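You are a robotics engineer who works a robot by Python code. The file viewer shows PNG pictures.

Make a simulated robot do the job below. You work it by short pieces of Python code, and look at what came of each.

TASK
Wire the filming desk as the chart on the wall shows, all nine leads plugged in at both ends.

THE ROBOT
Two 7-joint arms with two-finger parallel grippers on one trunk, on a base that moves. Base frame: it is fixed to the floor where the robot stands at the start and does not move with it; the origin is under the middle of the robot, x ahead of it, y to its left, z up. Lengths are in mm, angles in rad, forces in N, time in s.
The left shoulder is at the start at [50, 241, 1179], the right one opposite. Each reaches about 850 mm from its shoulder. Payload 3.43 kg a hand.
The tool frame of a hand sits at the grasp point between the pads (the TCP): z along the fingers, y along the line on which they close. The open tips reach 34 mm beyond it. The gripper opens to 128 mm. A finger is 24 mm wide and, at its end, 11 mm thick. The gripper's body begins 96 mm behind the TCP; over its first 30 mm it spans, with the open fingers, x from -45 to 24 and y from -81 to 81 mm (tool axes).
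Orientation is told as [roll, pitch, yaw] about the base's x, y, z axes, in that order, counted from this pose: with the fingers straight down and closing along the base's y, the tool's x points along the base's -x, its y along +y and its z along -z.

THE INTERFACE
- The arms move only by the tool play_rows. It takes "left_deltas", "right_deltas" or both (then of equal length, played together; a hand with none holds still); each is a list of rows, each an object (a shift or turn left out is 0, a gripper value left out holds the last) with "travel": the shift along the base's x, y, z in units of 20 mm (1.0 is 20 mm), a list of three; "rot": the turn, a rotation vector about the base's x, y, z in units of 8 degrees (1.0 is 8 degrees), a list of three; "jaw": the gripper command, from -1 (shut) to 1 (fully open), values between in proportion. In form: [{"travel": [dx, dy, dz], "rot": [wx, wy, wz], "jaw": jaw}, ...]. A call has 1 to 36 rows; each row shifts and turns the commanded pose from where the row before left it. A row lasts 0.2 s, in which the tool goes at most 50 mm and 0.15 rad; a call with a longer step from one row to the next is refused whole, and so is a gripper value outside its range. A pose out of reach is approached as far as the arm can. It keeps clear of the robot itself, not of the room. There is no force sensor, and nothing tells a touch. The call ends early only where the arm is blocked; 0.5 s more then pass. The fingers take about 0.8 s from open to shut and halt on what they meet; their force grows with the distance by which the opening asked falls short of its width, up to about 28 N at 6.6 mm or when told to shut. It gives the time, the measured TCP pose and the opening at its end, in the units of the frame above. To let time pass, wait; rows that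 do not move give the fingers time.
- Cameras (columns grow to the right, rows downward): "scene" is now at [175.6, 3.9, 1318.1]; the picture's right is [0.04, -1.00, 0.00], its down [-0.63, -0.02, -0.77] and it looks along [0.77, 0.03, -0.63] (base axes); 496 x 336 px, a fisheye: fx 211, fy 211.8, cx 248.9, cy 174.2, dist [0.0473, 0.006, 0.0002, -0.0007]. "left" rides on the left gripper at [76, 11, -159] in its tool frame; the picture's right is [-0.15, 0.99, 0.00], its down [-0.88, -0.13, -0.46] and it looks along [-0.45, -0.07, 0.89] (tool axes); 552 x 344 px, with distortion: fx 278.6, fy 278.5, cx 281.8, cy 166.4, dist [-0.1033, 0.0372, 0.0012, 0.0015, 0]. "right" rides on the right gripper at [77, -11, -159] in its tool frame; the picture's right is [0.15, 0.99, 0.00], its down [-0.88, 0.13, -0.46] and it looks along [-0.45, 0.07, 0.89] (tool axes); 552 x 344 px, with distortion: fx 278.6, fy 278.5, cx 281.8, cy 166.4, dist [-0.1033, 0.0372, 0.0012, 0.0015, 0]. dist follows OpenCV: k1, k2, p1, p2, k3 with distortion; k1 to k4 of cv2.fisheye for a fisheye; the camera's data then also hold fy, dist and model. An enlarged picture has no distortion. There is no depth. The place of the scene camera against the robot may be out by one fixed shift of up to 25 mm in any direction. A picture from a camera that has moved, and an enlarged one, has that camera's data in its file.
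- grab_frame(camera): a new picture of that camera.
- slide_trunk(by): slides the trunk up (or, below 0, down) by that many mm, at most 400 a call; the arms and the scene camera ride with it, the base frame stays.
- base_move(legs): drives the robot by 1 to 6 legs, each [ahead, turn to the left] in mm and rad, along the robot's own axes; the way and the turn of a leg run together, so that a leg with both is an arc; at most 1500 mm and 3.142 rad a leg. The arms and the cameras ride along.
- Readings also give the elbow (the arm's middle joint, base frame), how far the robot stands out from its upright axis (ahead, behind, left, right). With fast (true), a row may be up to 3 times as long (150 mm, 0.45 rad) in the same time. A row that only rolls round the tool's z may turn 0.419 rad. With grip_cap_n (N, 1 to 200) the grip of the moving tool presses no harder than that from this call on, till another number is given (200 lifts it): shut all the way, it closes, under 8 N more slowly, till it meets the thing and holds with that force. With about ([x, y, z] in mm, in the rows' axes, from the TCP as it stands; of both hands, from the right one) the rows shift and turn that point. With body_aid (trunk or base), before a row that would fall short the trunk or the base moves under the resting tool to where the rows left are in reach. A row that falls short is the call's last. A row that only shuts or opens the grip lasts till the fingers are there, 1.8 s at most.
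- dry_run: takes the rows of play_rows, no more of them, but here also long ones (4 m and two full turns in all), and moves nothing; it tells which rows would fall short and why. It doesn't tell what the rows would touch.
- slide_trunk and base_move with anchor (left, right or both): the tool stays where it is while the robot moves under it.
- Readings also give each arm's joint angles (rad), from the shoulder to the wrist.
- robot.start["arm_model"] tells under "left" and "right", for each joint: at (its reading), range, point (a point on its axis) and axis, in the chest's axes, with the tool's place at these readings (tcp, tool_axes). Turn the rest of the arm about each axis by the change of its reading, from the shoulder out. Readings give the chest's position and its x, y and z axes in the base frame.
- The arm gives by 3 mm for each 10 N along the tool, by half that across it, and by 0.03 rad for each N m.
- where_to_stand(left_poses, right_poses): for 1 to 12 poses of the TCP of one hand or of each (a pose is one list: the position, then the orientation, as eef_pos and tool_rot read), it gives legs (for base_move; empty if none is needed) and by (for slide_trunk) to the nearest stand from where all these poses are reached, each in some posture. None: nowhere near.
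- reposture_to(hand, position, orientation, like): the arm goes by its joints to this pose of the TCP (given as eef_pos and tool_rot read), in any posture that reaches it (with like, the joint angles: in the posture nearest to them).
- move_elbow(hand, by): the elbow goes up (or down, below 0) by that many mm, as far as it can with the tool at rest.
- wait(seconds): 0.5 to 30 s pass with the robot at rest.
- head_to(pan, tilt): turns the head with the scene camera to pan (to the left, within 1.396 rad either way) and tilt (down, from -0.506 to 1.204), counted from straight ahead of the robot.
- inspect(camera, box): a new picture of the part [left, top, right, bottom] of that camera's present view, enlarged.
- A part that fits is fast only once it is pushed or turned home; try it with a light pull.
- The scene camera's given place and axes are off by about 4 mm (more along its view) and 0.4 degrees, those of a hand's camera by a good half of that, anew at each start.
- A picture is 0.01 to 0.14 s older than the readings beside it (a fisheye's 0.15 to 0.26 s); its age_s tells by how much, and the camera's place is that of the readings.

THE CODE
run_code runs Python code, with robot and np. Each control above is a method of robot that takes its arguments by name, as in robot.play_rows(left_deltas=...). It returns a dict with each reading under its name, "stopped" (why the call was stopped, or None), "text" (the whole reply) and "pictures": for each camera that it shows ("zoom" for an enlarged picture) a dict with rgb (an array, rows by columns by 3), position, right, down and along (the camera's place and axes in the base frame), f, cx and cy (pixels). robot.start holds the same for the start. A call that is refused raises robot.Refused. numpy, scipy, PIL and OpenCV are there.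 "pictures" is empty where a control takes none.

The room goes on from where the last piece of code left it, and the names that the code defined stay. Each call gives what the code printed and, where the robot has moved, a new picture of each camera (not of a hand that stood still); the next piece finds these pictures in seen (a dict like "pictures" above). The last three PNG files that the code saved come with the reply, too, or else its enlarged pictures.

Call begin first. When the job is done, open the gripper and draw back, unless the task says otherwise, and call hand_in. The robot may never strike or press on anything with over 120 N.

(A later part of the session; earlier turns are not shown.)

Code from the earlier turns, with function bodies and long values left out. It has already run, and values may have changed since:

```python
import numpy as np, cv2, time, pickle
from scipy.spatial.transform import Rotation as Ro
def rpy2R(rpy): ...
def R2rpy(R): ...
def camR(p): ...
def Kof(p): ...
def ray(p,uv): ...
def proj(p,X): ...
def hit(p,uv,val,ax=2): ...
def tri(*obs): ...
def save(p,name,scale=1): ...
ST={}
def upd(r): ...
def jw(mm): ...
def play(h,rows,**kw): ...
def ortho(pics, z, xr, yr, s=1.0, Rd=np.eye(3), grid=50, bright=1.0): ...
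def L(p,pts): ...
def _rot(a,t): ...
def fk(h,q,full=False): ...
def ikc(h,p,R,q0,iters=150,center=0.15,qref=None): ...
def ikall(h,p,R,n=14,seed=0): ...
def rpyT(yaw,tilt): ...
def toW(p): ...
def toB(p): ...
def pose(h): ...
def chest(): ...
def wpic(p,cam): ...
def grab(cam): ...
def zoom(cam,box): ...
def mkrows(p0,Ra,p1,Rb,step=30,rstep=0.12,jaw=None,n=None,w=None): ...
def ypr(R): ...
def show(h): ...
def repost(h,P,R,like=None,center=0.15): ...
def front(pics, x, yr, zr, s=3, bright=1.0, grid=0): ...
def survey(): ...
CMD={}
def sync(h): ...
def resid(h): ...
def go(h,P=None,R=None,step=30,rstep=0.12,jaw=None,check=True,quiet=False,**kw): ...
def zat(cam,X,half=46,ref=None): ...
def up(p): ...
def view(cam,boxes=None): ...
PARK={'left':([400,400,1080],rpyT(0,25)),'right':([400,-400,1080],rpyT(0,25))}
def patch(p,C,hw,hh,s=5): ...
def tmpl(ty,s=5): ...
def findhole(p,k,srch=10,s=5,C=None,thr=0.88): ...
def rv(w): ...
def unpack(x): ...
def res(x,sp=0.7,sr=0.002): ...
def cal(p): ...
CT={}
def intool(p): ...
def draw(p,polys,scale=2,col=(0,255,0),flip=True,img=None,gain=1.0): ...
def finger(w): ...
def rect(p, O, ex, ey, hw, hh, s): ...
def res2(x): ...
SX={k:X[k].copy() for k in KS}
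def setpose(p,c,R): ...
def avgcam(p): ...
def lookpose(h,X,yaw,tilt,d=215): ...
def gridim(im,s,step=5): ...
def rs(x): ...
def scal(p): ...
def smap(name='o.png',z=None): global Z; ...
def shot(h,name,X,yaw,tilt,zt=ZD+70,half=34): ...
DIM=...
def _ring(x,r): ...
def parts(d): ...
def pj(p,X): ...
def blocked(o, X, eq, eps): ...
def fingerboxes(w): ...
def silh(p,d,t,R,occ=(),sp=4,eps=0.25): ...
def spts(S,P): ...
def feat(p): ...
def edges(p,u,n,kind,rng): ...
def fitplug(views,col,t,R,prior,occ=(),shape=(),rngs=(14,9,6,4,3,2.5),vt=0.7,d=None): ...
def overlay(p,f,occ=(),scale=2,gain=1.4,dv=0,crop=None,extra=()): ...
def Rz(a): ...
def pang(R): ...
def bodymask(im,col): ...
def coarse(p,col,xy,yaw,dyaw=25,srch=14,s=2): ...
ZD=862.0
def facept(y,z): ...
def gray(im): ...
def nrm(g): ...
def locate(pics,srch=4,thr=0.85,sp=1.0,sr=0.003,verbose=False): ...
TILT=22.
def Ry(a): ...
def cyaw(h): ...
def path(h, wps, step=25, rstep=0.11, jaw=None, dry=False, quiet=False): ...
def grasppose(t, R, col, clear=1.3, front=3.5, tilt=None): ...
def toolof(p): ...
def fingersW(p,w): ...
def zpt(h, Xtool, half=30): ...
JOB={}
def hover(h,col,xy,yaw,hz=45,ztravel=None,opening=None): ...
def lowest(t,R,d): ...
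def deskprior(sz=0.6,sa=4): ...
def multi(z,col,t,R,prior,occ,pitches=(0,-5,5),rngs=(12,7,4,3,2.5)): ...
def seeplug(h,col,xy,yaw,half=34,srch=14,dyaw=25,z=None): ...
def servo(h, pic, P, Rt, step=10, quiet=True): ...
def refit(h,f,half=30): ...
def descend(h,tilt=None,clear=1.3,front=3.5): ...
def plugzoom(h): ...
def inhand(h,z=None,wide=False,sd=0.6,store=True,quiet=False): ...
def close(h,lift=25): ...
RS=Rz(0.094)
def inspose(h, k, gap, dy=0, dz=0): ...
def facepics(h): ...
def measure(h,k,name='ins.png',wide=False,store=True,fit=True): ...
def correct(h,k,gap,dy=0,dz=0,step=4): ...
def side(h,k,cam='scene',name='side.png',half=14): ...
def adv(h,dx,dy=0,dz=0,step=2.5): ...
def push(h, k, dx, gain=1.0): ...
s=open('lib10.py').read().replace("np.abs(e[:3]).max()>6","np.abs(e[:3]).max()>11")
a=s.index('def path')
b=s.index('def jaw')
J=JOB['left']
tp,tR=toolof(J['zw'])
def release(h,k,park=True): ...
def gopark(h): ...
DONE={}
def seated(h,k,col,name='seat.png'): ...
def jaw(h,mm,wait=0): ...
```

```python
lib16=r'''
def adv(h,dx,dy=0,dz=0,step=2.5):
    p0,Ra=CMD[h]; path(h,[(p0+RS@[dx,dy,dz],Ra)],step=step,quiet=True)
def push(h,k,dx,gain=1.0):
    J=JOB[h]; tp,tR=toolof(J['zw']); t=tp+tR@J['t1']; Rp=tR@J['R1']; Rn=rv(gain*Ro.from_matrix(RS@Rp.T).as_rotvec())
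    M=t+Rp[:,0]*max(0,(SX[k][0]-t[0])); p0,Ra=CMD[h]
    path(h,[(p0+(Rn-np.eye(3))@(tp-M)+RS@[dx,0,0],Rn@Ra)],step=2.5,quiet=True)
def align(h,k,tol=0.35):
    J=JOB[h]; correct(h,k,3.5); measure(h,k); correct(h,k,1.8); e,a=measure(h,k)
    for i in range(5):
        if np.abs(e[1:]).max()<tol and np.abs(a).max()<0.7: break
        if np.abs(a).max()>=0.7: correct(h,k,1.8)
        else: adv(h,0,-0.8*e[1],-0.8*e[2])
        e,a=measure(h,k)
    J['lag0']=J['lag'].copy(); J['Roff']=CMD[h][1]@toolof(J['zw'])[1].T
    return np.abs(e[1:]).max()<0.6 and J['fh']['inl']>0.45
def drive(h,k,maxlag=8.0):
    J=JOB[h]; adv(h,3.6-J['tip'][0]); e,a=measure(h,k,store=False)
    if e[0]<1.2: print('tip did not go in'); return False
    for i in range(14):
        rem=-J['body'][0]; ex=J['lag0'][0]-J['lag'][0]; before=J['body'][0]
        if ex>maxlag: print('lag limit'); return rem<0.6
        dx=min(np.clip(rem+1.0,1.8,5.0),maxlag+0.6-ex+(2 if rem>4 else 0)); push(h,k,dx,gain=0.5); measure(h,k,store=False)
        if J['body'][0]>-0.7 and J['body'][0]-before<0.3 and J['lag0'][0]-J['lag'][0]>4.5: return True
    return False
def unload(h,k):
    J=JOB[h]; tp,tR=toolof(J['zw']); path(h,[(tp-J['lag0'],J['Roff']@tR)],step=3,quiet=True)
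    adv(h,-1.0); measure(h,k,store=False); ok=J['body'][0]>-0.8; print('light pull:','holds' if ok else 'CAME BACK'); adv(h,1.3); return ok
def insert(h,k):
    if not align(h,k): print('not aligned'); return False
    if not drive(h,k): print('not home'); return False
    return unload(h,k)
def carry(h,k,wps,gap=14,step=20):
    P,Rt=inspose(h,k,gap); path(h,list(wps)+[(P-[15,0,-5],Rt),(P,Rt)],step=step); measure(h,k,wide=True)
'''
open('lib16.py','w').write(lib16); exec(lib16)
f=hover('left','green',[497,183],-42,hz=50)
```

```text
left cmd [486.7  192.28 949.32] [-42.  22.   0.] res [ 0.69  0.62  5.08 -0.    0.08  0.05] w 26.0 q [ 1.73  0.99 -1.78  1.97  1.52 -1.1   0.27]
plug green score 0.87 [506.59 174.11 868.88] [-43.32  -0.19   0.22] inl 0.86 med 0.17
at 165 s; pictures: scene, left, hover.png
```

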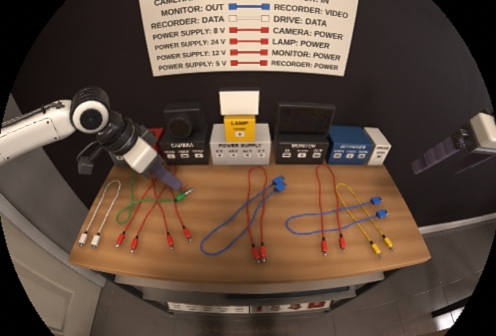

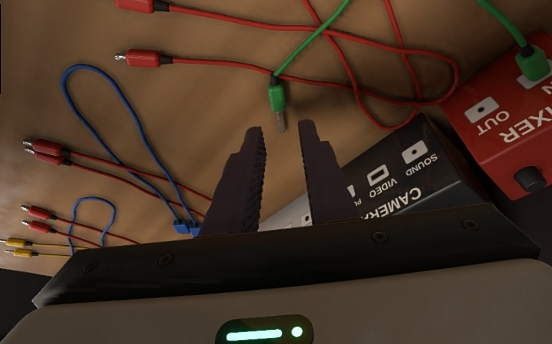

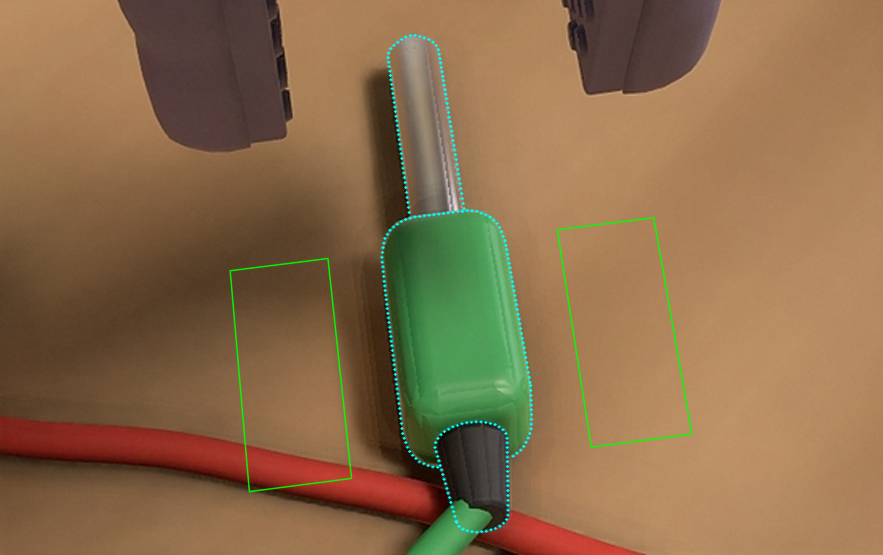

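```python
descend('left',front=2.4); close('left')
```

```text
plug green score 0.76 [506.33 174.73 868.67] [-43.33  -0.44   0.47] inl 0.76 med 0.19
plug green score 0.68 [506.14 175.82 868.56] [-43.45  -1.45  -0.95] inl 0.58 med 0.15
grasp error along,side,up [ 1.81 -1.05  0.12] corner over plug bottom 1.81 res [ 2.3  -0.31  2.93 -0.08  0.27 -0.07]
in tool [-11.12   1.05  37.75] [-0.04 -1.34 -0.91]
in hand [-12.55  -0.03  38.07] [-0.46 -1.09  0.06] slip [1.45 0.12 0.15] inl 0.74 med 0.2 w 12.7
at 170 s; pictures: scene, left, low.png, held.png
```

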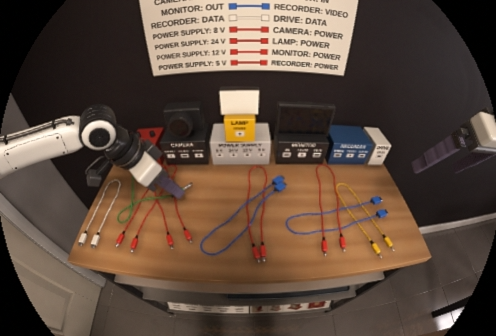

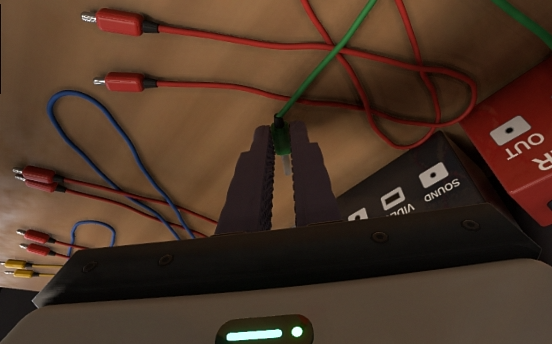

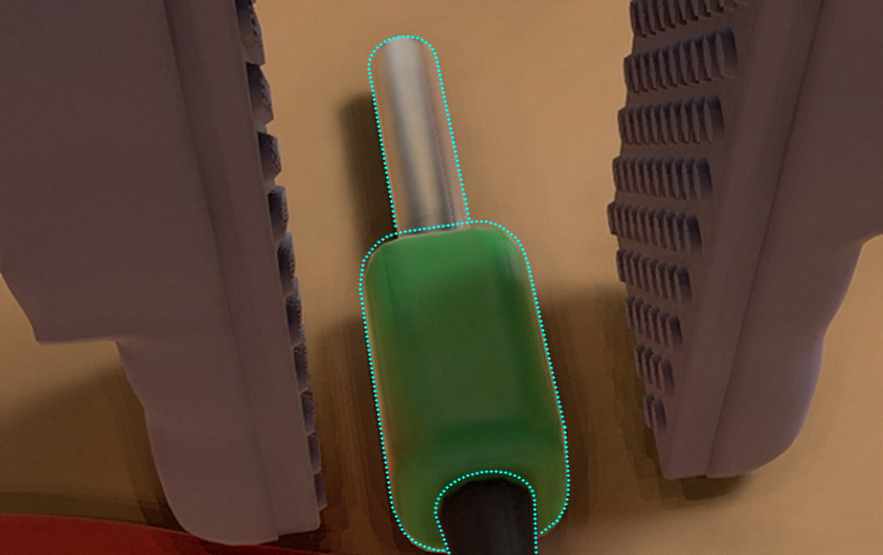

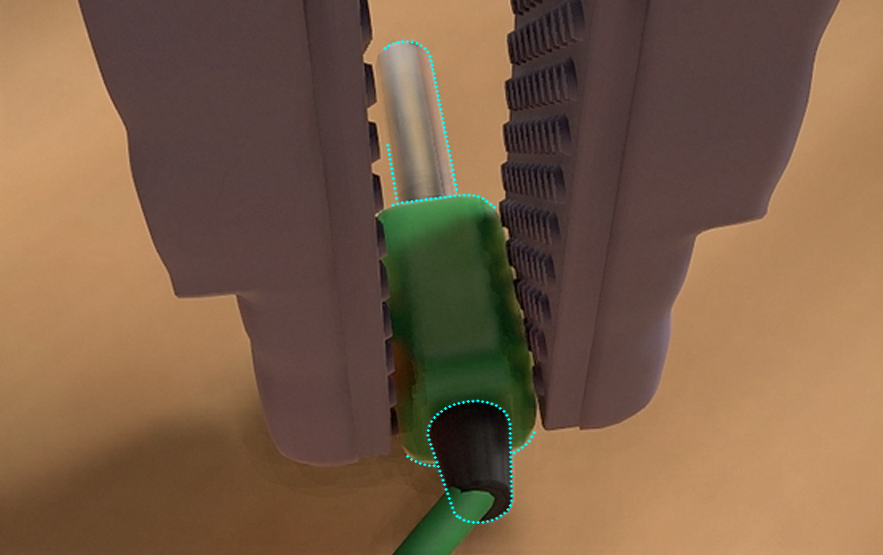

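```python
carry('left','mic',[([480,200,975],-35,TILT),([460,330,985],-10,TILT),([490,420,965],0,TILT)])
print(align('left','mic'))
```

```text
left cmd [551.36 415.06 930.7 ] [ 0.58 23.09 -0.08] res [ 0.83 -1.63  0.3  -0.14  0.17  0.11] w 12.8 q [ 1.69  1.21 -1.82  1.65  1.41 -1.08  0.52]
mic: tip [-14.53  -1.82   0.51] ang [-0.06 -0.15 -0.24] body [-44.33  -1.79   0.59] | hand [-12.51  -0.07  37.92] p-1.0 inl 0.78 med 0.16 | loc 7 0.02 | lag [-0.32 -1.69  0.56]
mic: tip [-2.86  1.27  1.45] ang [-0.03  0.01 -0.26] body [-32.66   1.29   1.45] | hand [-12.52  -0.05  37.82] p-0.9 inl 0.77 med 0.22 | loc 6 0.02 | lag [ 0.41 -0.26  1.97]
mic: tip [-0.94  0.22 -0.2 ] ang [-0.02  0.06  0.22] body [-30.74   0.23  -0.23] | hand [-12.5   -0.04  37.78] p-0.9 inl 0.79 med 0.22 | loc 6 0.01 | lag [ 1.26 -0.16  1.66]
True
at 176 s; pictures: scene, left, ins.png
```

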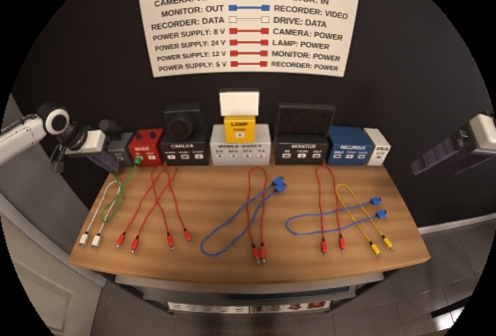

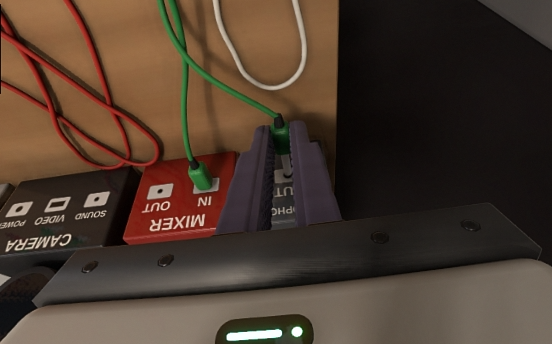

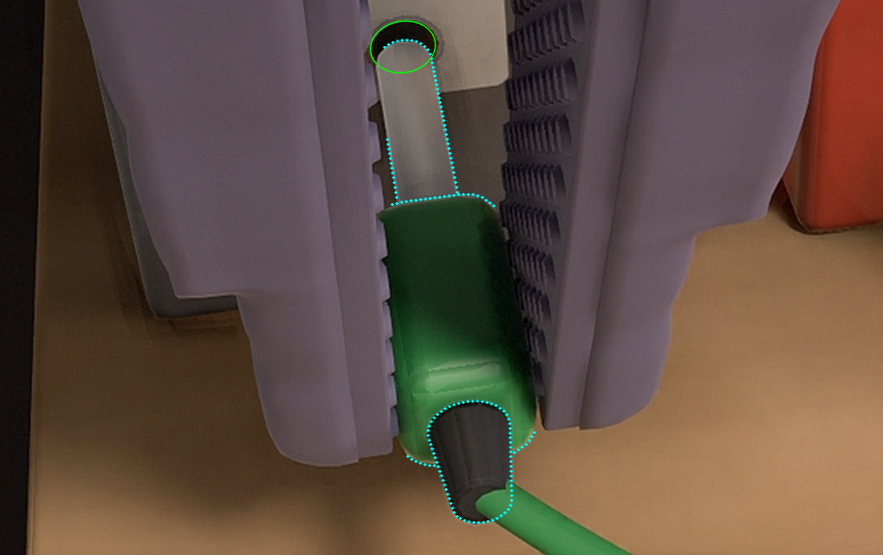

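```python
def facepics(h): return [avgcam(zoom(h,b)) for b in([30,95,262,240],[305,95,537,240])]
measure('left','mic')
ok=drive('left','mic'); print(ok)
if ok and unload('left','mic'): release('left','mic'); smap()
```

```text
mic: tip [-0.93  0.24 -0.25] ang [-0.01  0.08  0.22] body [-30.73   0.25  -0.3 ] | hand [-12.51  -0.04  37.8 ] p-0.9 inl 0.78 med 0.20 | loc 16 0.01 | lag [ 1.24 -0.14  1.6 ]
mic: tip [ 2.82 -0.13 -0.56] ang [-0.08 -0.92  0.08] body [-26.97  -0.09  -0.08] | hand [-12.11  -0.06  38.05] p-2.2 inl 0.81 med 0.24 | loc 16 0.01 | lag [ 0.59 -0.44  2.08]
mic: tip [ 6.71 -0.25 -0.63] ang [ 0.02 -1.02  0.11] body [-23.08  -0.27  -0.1 ] | hand [-12.14  -0.03  38.04] p-2.1 inl 0.81 med 0.21 | loc 15 0.01 | lag [-0.53 -0.71  1.96]
mic: tip [10.75 -0.17 -0.26] ang [ 0.11 -0.99  0.12] body [-19.05  -0.23   0.26] | hand [-12.16  -0.02  38.06] p-2.1 inl 0.79 med 0.21 | loc 16 0.02 | lag [-1.55 -0.78  2.27]
mic: tip [16.33 -0.16 -0.22] ang [ 0.14 -0.81  0.11] body [-13.47  -0.23   0.2 ] | hand [-12.22   0.01  38.07] p-1.9 inl 0.81 med 0.22 | loc 15 0.02 | lag [-1.09 -0.86  2.13]
mic: tip [18.8  -0.15 -0.25] ang [ 0.23 -1.38 -0.19] body [-10.99  -0.27   0.47] | hand [-12.27   0.02  38.08] p-1.8 inl 0.81 med 0.24 | loc 14 0.02 | lag [-3.33 -0.83  2.63]
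mic: tip [24.4   0.07 -0.42] ang [ 0.44 -1.43 -0.09] body [-5.39 -0.16  0.32] | hand [-12.25   0.15  38.12] p-1.9 inl 0.78 med 0.23 | loc 13 0.01 | lag [-2.6 -0.8  2.7]
mic: tip [28.62  0.27 -0.05] ang [ 0.42 -1.09 -0.2 ] body [-1.17  0.05  0.52] | hand [-12.3    0.17  38.11] p-1.7 inl 0.79 med 0.23 | loc 13 0.02 | lag [-3.39 -0.59  2.92]
mic: tip [28.78  0.16 -0.17] ang [ 0.32 -1.08  0.07] body [-1.01 -0.01  0.39] | hand [-12.3    0.15  38.12] p-1.8 inl 0.78 med 0.23 | loc 13 0.01 | lag [-5.35 -0.68  2.86]
mic: tip [28.71  0.16 -0.18] ang [ 0.3  -1.09 -0.01] body [-1.09  0.01  0.39] | hand [-12.29   0.15  38.12] p-1.7 inl 0.76 med 0.22 | loc 13 0.01 | lag [-7.33 -0.63  2.93]
lag limit
False
at 184 s; pictures: scene, left, ins.png
```

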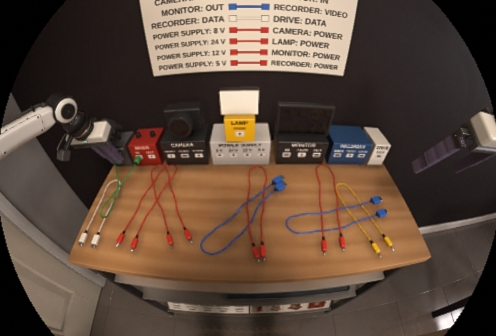

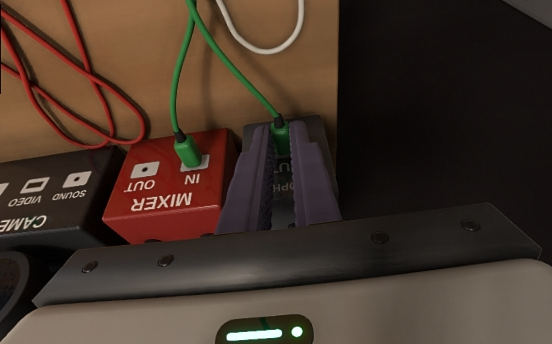

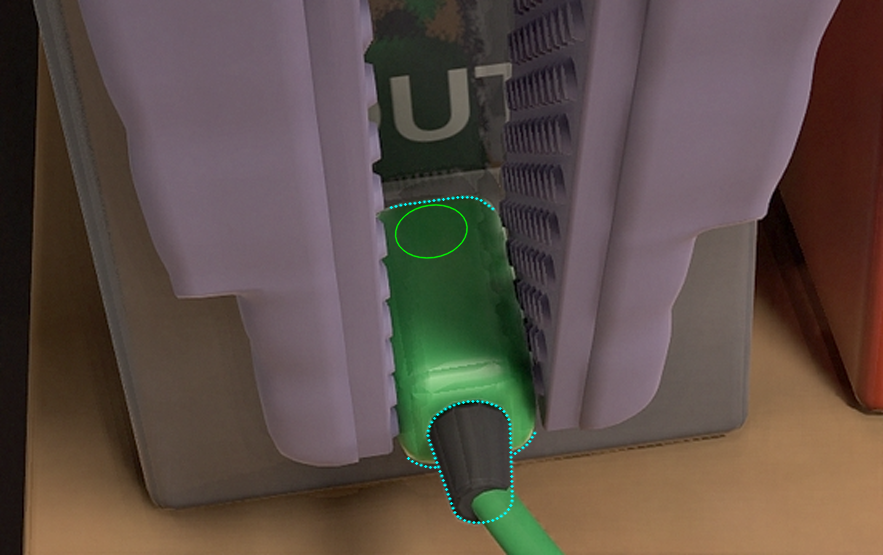

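```python
unload('left','mic'); release('left','mic')
g=scal(grab('scene')); z=scal(zat('scene',[600,380,910],20,g)); save(np.clip(z['rgb']*1.6,0,255).astype(np.uint8),'a.png',2); smap()
```

```text
mic: tip [28.78  0.17 -0.1 ] ang [ 0.33 -0.87  0.05] body [-1.02 -0.    0.35] | hand [-12.3    0.18  38.11] p-1.7 inl 0.80 med 0.21 | loc 13 0.01 | lag [ 2.22 -0.22  1.52]
light pull: CAME BACK
SEATED mic green body front vs socket [-0.6  -0.07 -0.2 ] [ 0.28 -0.62 -0.38] inl 0.83
at 191 s; pictures: scene, left, seat.png, a.png, o.png
```

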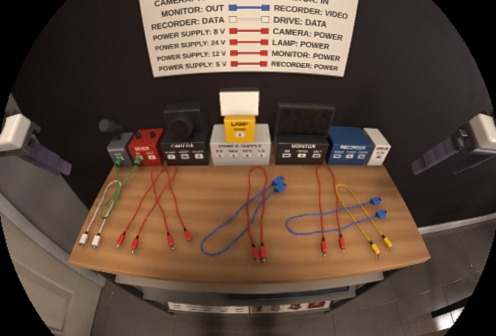

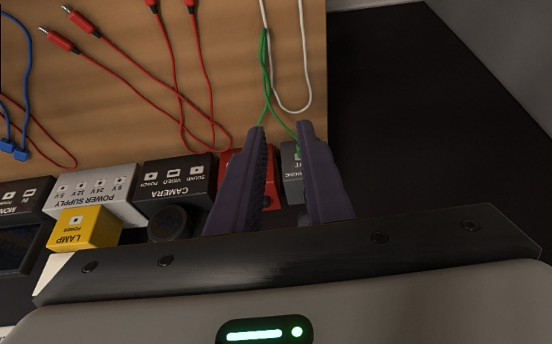

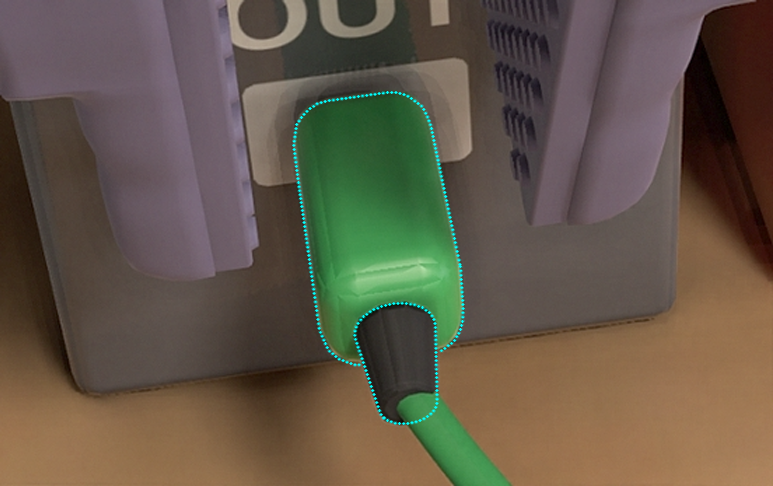

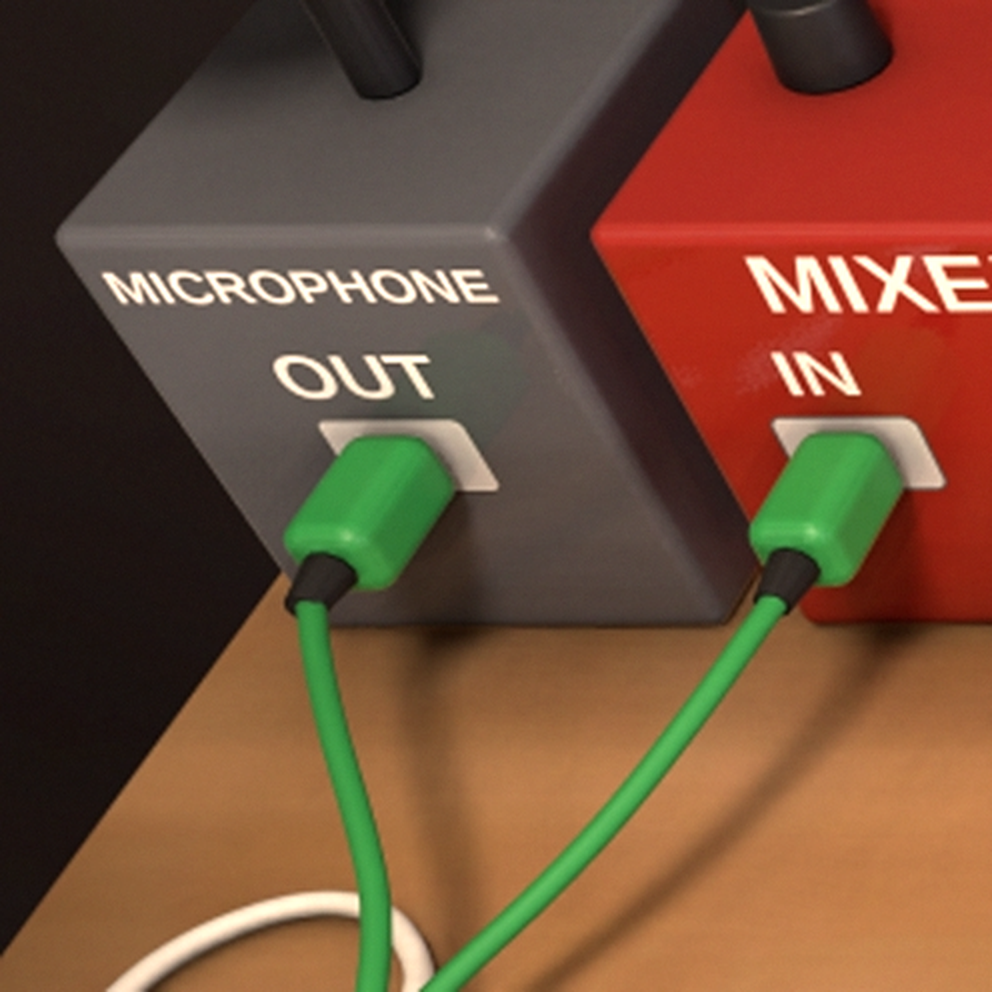

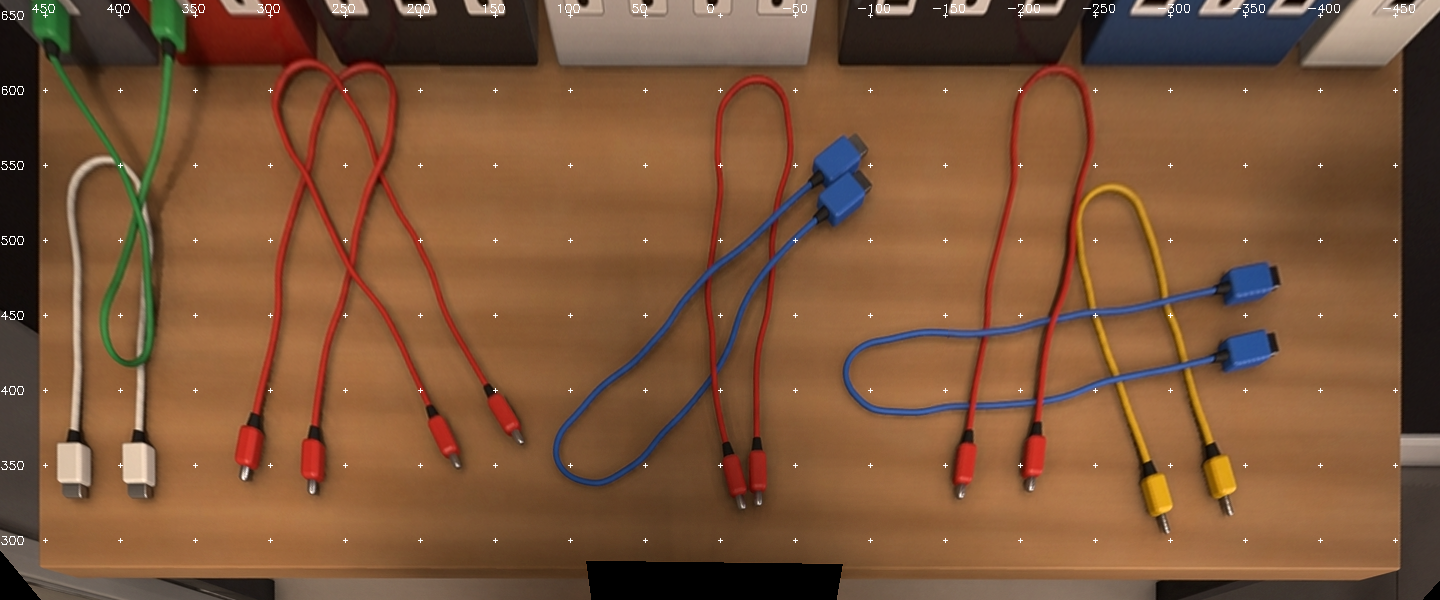

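```python
def reseat(h,k,col,front=5.0,tilt=26,ex=6.5):
    d=DIM[col]; Rt=rpyT(0.094,tilt); t=SX[k]-[0.3,0,0]
    P=t-[front,0,0]-Rt@[-12,0,34]; P[2]=t[2]-d['h']/2+0.5-(Rt@[12,0,34])[2]
    path(h,[(P+[-50,0,80],0,tilt),(P+[-6,0,22],Rt)],jaw=jw(d['w']+9),quiet=True)
    f,z,_=seated(h,k,col,name=None); servo(h,z,P,Rt,step=6)
    f,z,_=seated(h,k,col,name=None); servo(h,z,P,Rt,step=6); f,z,_=seated(h,k,col,name=None)
    tp,tR=toolof(z); J=JOB[h]=dict(col=col,t0=(f['t']-tp)@tR,R0=tR.T@f['R']); J['lag0']=tp-CMD[h][0]; J['Roff']=CMD[h][1]@tR.T
    jaw(h,0,0.5); measure(h,k,wide=True)
    for dx in(3,2,ex-5): adv(h,dx); measure(h,k,store=False)
def unload(h,k):
    J=JOB[h]; b0=J['body'][0]; tp,tR=toolof(J['zw']); path(h,[(tp-J['lag0'],J['Roff']@tR)],step=3,quiet=True)
    adv(h,-1.0); measure(h,k,store=False); ok=J['body'][0]>b0-0.45; print('light pull:','holds' if ok else 'CAME BACK'); adv(h,1.3); return ok
reseat('left','mic','green'); unload('left','mic'); release('left','mic')
```

```text
SEATED mic green body front vs socket [-0.44 -0.08 -0.23] [ 0.28 -0.38 -0.47] inl 0.86
SEATED mic green body front vs socket [-0.41 -0.18 -0.17] [ 0.24 -0.3  -0.42] inl 0.83
SEATED mic green body front vs socket [-0.29 -0.27 -0.3 ] [ 0.26 -0.46 -0.33] inl 0.82
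mic: tip [29.46  0.18 -0.29] ang [ 0.14 -0.24  0.3 ] body [-0.34  0.11 -0.17] | hand [-15.07   0.09  39.83] p-4.1 inl 0.79 med 0.37 | loc 13 0.02 | lag [ 0.55 -1.62  0.47]
mic: tip [29.26  0.29 -0.2 ] ang [ 0.22 -0.49  0.26] body [-0.54  0.17  0.06] | hand [-15.08   0.09  39.81] p-4.1 inl 0.80 med 0.41 | loc 13 0.01 | lag [-2.48 -1.58  0.84]
mic: tip [29.53  0.14 -0.51] ang [ 0.23 -0.83  0.19] body [-0.26  0.02 -0.08] | hand [-15.09   0.1   39.8 ] p-4.0 inl 0.80 med 0.40 | loc 13 0.02 | lag [-4.03 -1.7   0.9 ]
mic: tip [29.62  0.12 -0.55] ang [ 0.13 -1.02  0.09] body [-0.18  0.06 -0.02] | hand [-15.1    0.11  39.81] p-4.0 inl 0.79 med 0.37 | loc 13 0.02 | lag [-5.36 -1.56  1.06]
mic: tip [29.45  0.17 -0.43] ang [ 0.14 -1.26  0.03] body [-0.34  0.1   0.23] | hand [-15.07   0.11  39.76] p-4.1 inl 0.79 med 0.40 | loc 13 0.01 | lag [ 1.67 -1.18  0.5 ]
light pull: holds
SEATED mic green body front vs socket [ 0.01 -0.03 -0.17] [-0.04 -1.07 -0.75] inl 0.86
at 205 s; pictures: scene, ins.png, seat.png
```

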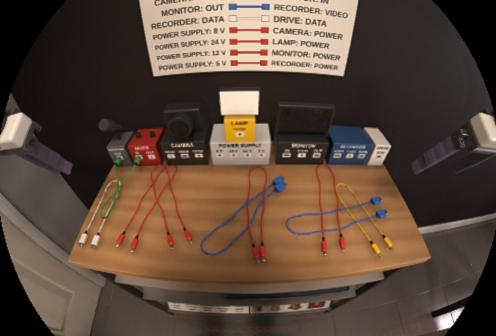

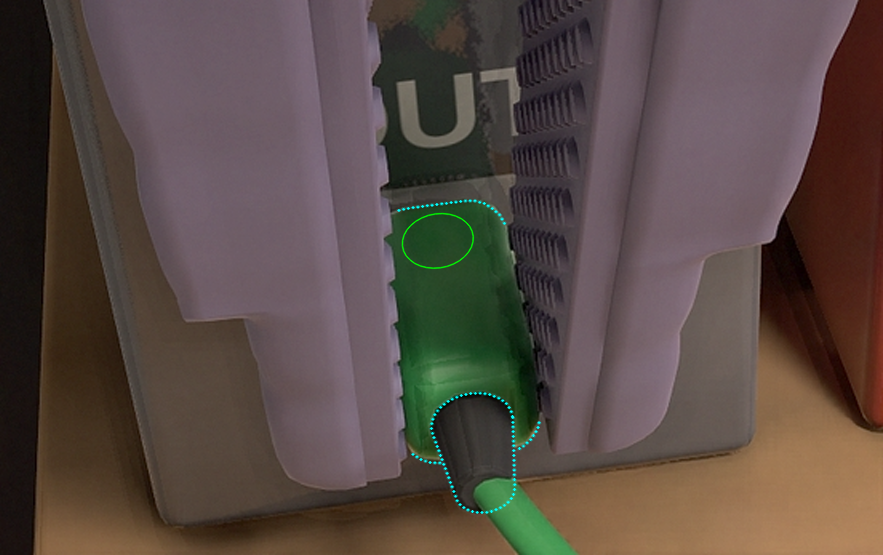

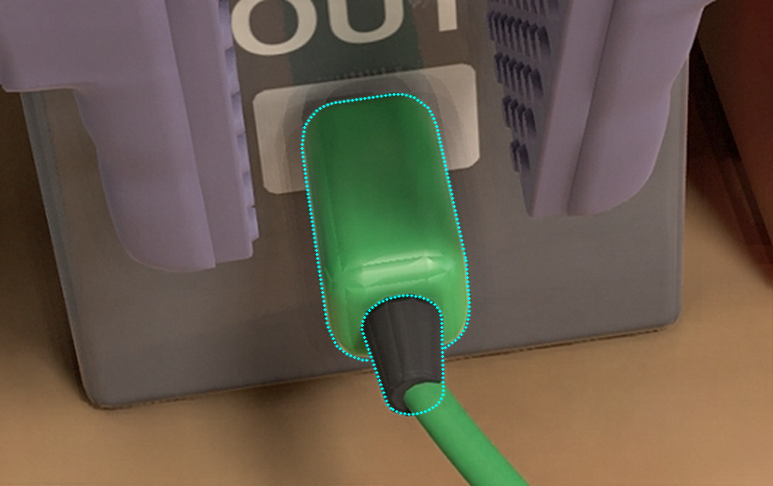

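```python
def topview(h,xy,hw=60,hh=60,s=5,yaw=0,tilt=-10,zt=ZD+120,z=ZD+4,half=70):
    X=np.r_[xy,ZD]; R=rpyT(yaw,tilt); d=R@CT[h][1][:,2]; P=X-d*(zt-ZD)/(-d[2])
    path(h,[(P,yaw,tilt)],jaw=1,quiet=True); tp,tR=pose(h); p=avgcam(zpt(h,(X-tp)@tR,half))
    return p,ortho([p],z,(xy[0]-hw,xy[0]+hw),(xy[1]-hh,xy[1]+hh),s,grid=10,bright=1.2)
pa,a=topview('right',[380,-25]); pb,b=topview('right',[530,-70],tilt=0)
save(np.hstack([a,b]),'a.png')
```

```text
at 210 s; pictures: scene, right, a.png
```

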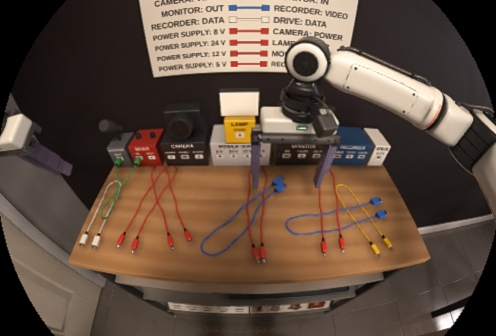

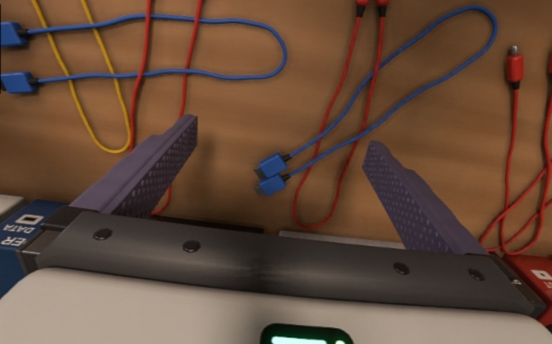

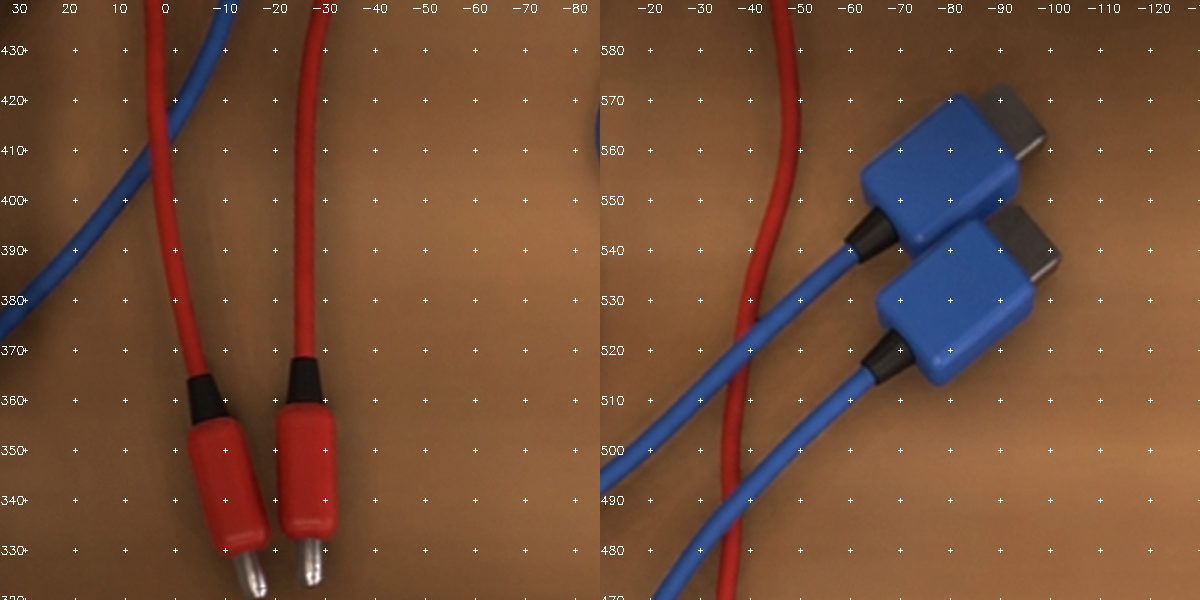

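```python
lib17=r'''
def tailpose(f,back,tilt,clear=1.0,dyaw=0,side=0):
    # fingertips behind the plug's body, their front corners back mm behind its rear face
    yaw=pang(f['R'])[0]+dyaw; Rt=rpyT(yaw,tilt); e=Rz(yaw)
    P=f['t']-f['R'][:,0]*f['d']['L']-e[:,0]*back+e[:,1]*side-Rt@[-12,0,34]
    P[2]=ZD+clear-min((Rt@[12,0,34])[2],(Rt@[-12,0,34])[2]); return P,Rt
def foot(P,Rt,op): return [np.array([[12,s*op/2,34],[-12,s*op/2,34],[-12,s*(op/2+11),34],[12,s*(op/2+11),34],[12,s*op/2,34]])@Rt.T+P for s in(1,-1)]
'''
open('lib17.py','w').write(lib17); exec(lib17)
h='right'
f=seeplug(h,'blue',[530,-81],-53,z=pb,srch=5,dyaw=8)
P,Rt=tailpose(f,2,-8); print(P,ypr(Rt))
path(h,[(P+[0,0,80],pang(f['R'])[0],-8),(P+[0,0,22],Rt)],jaw=jw(11.5))
f=refit(h,f,half=40); P,Rt=tailpose(f,2,-8)
save(overlay(f['pic'],f,f['occ'],extra=foot(P,Rt,11.5),scale=1.8),'hover.png')
```

```text
plug blue score 0.91 [537.31 -91.3  867.18] [-49.1   -3.4   -0.01] inl 0.84 med 0.21
[513.74 -64.09 898.34] [-49.1  -8.    0. ]
right cmd [513.74 -64.09 920.34] [-49.1  -8.    0. ] res [-2.51 -1.7   0.66 -0.16 -0.22  0.23] w 11.4 q [ 1.45  0.33 -1.45  1.32  1.57 -1.58  1.83]
plug blue score 0.58 [538.26 -90.78 867.63] [-49.31  -2.72  -0.45] inl 0.75 med 0.19
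at 213 s; pictures: scene, right, hover.png
```

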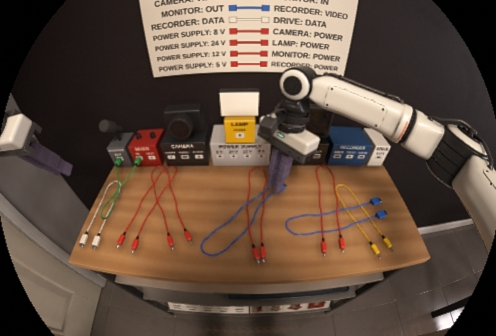

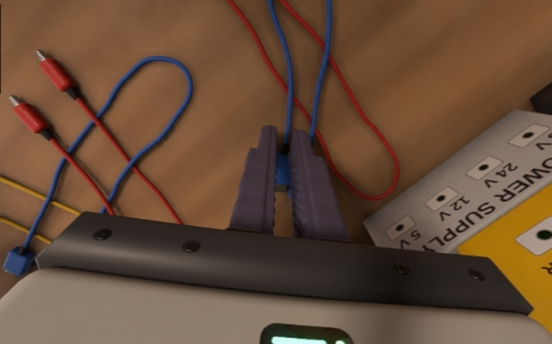

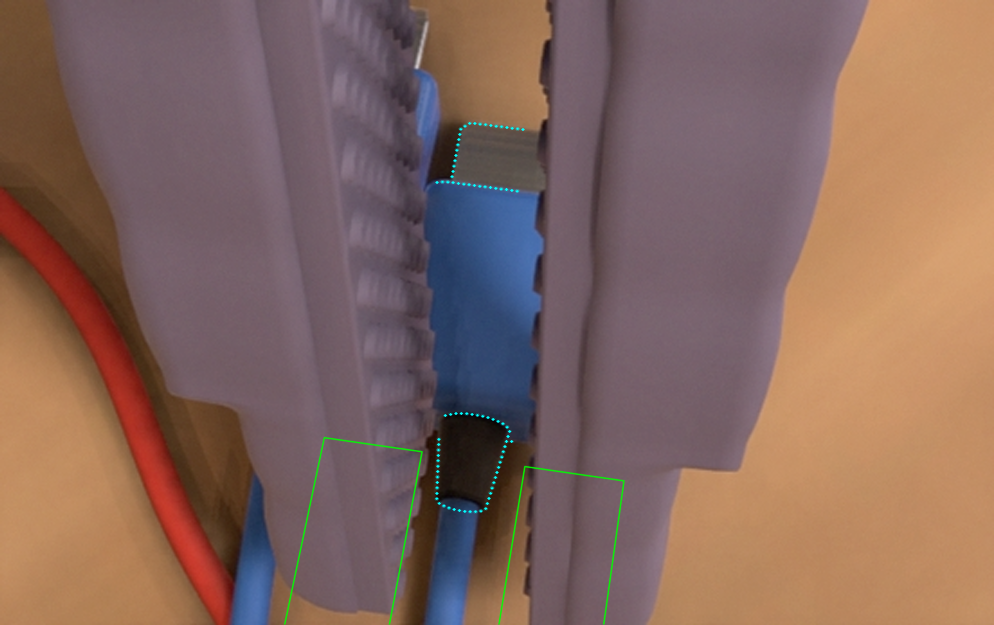

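```python
P,Rt=tailpose(f,2.5,-8,clear=1.5); servo(h,f['pic'],P,Rt,step=5)
print(jaw(h,0,0.5))
p0,Ra=CMD[h]; s_=Rz(pang(f['R'])[0])[:,1]
path(h,[(p0+[0,0,5],Ra),(p0+[0,0,5]-40*s_,Ra),(p0-40*s_+[0,0,0.5],Ra)],step=8)
save(up(zpt(h,[0,0,34],50)),'a.png',1.4)
jaw(h,13,0.5); p0,Ra=CMD[h]; path(h,[(p0+[0,0,60],Ra)],step=10)
pb,b=topview('right',[510,-80],tilt=0); save(b,'b.png')
```

```text
5.5
right cmd [486.21 -88.23 897.52] [-49.53  -8.28  -0.12] res [-3.41 -0.72  1.48  0.23  0.04  0.02] w 5.5 q [ 1.39  0.45 -1.45  1.48  1.54 -1.55  1.88]
right cmd [486.21 -88.23 957.52] [-49.53  -8.28  -0.12] res [-0.74 -1.13  2.68  0.26 -0.08  0.01] w 13.3 q [ 1.47  0.45 -1.4   1.49  1.61 -1.64  1.9 ]
at 222 s; pictures: scene, right, a.png, b.png
```

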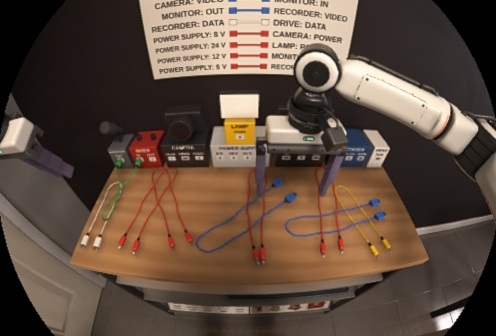

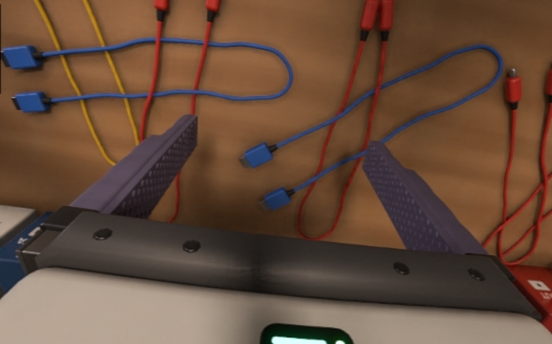

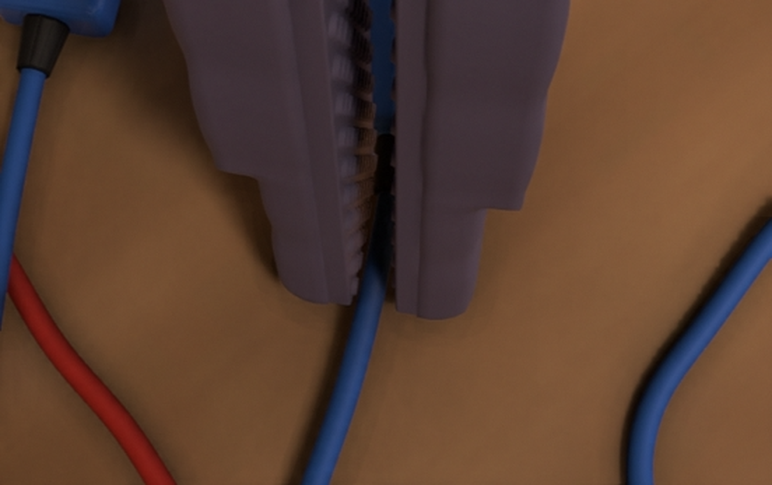

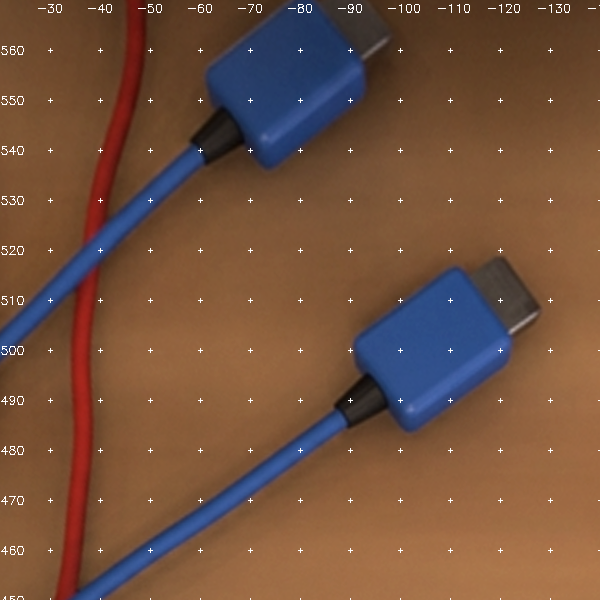

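```python
pa,a=topview('right',[370,-25]); save(a,'a.png')
f=seeplug(h,'red',[346,-26.5],180,z=pa,srch=4,dyaw=8)
def tail2(f,back,clear=1.3):
    yaw=pang(f['R'])[0]-180; yaw=(yaw+180)%360-180; Rt=rpyT(yaw,0); P=f['t']-f['R'][:,0]*(f['d']['L']+back+12); P[2]=ZD+clear+34; return P,Rt
P,Rt=tail2(f,5); print(P,ypr(Rt))
path(h,[(P+[0,0,60],Rt),(P+[0,0,20],Rt)],jaw=jw(10))
f=refit(h,f,half=40); P,Rt=tail2(f,5)
save(overlay(f['pic'],f,f['occ'],extra=foot(P,Rt,10),scale=1.8),'hover.png')
```

```text
plug red score 0.98 [332.42 -27.01 869.88] [-179.15    4.92   -4.8 ] inl 0.95 med 0.25
[376.15 -26.36 897.3 ] [ 0.85 -0.    0.  ]
right cmd [376.15 -26.36 917.3 ] [ 0.85 -0.    0.  ] res [-0.97  0.31  1.4  -0.17  0.11  0.13] w 9.1 q [ 1.45  0.33 -1.51  1.88  1.47 -1.63  1.52]
plug red score 1.0 [332.44 -25.9  868.12] [-179.45    0.68   -3.84] inl 0.91 med 0.26
at 225 s; pictures: scene, right, a.png, hover.png
```

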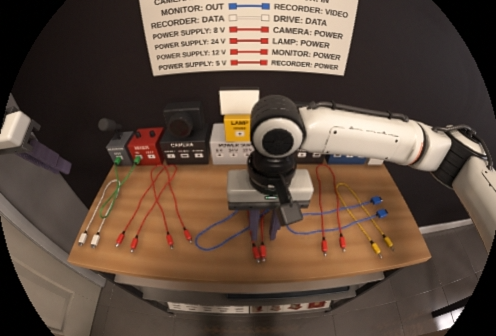

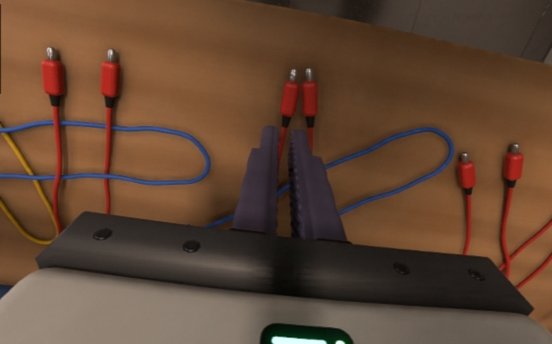

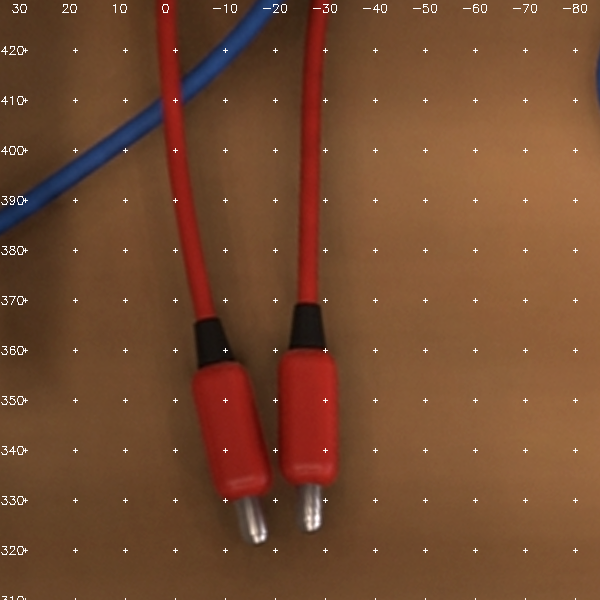

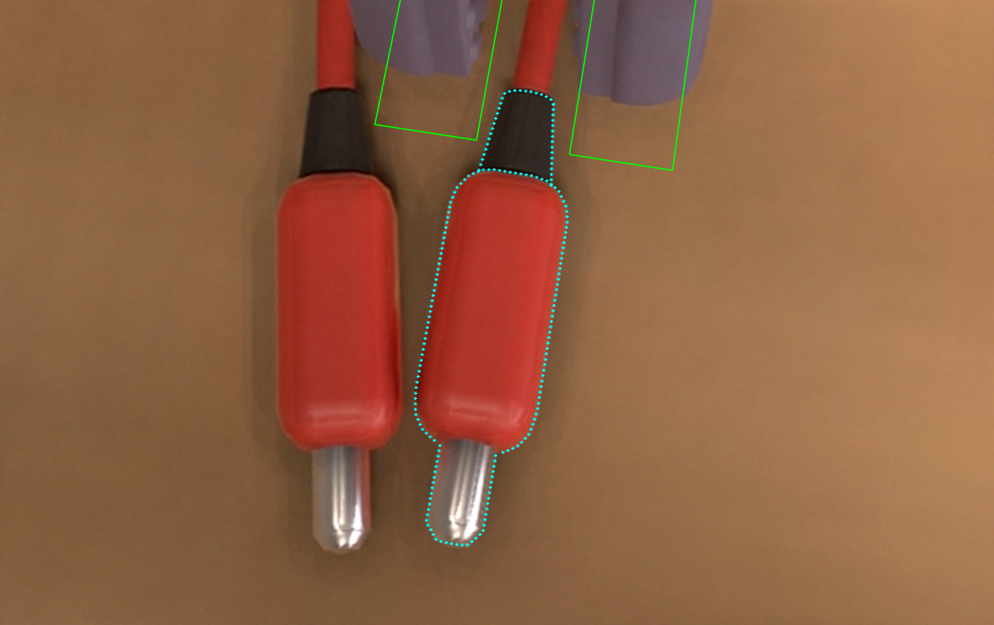

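```python
servo(h,f['pic'],P,Rt,step=5); print(jaw(h,0,0.5))
p0,Ra=CMD[h]; path(h,[(p0+[0,0,5],Ra),(p0+[0,-35,5],Ra),(p0+[0,-35,0.5],Ra)],step=8)
jaw(h,13,0.5); p0,Ra=CMD[h]; path(h,[(p0+[0,0,80],Ra)],step=12); gopark(h); smap()
```

```text
4.9
right cmd [377.35 -61.13 896.39] [0.37 0.07 0.11] res [-1.36 -0.56  2.31 -0.17  0.07  0.04] w 4.9 q [ 1.41  0.45 -1.53  1.95  1.42 -1.6   1.48]
right cmd [377.35 -61.13 976.39] [0.37 0.07 0.11] res [-1.63  1.    2.01 -0.17  0.07  0.04] w 13.0 q [ 1.56  0.44 -1.43  1.95  1.61 -1.7   1.5 ]
at 235 s; pictures: scene, right, o.png
```

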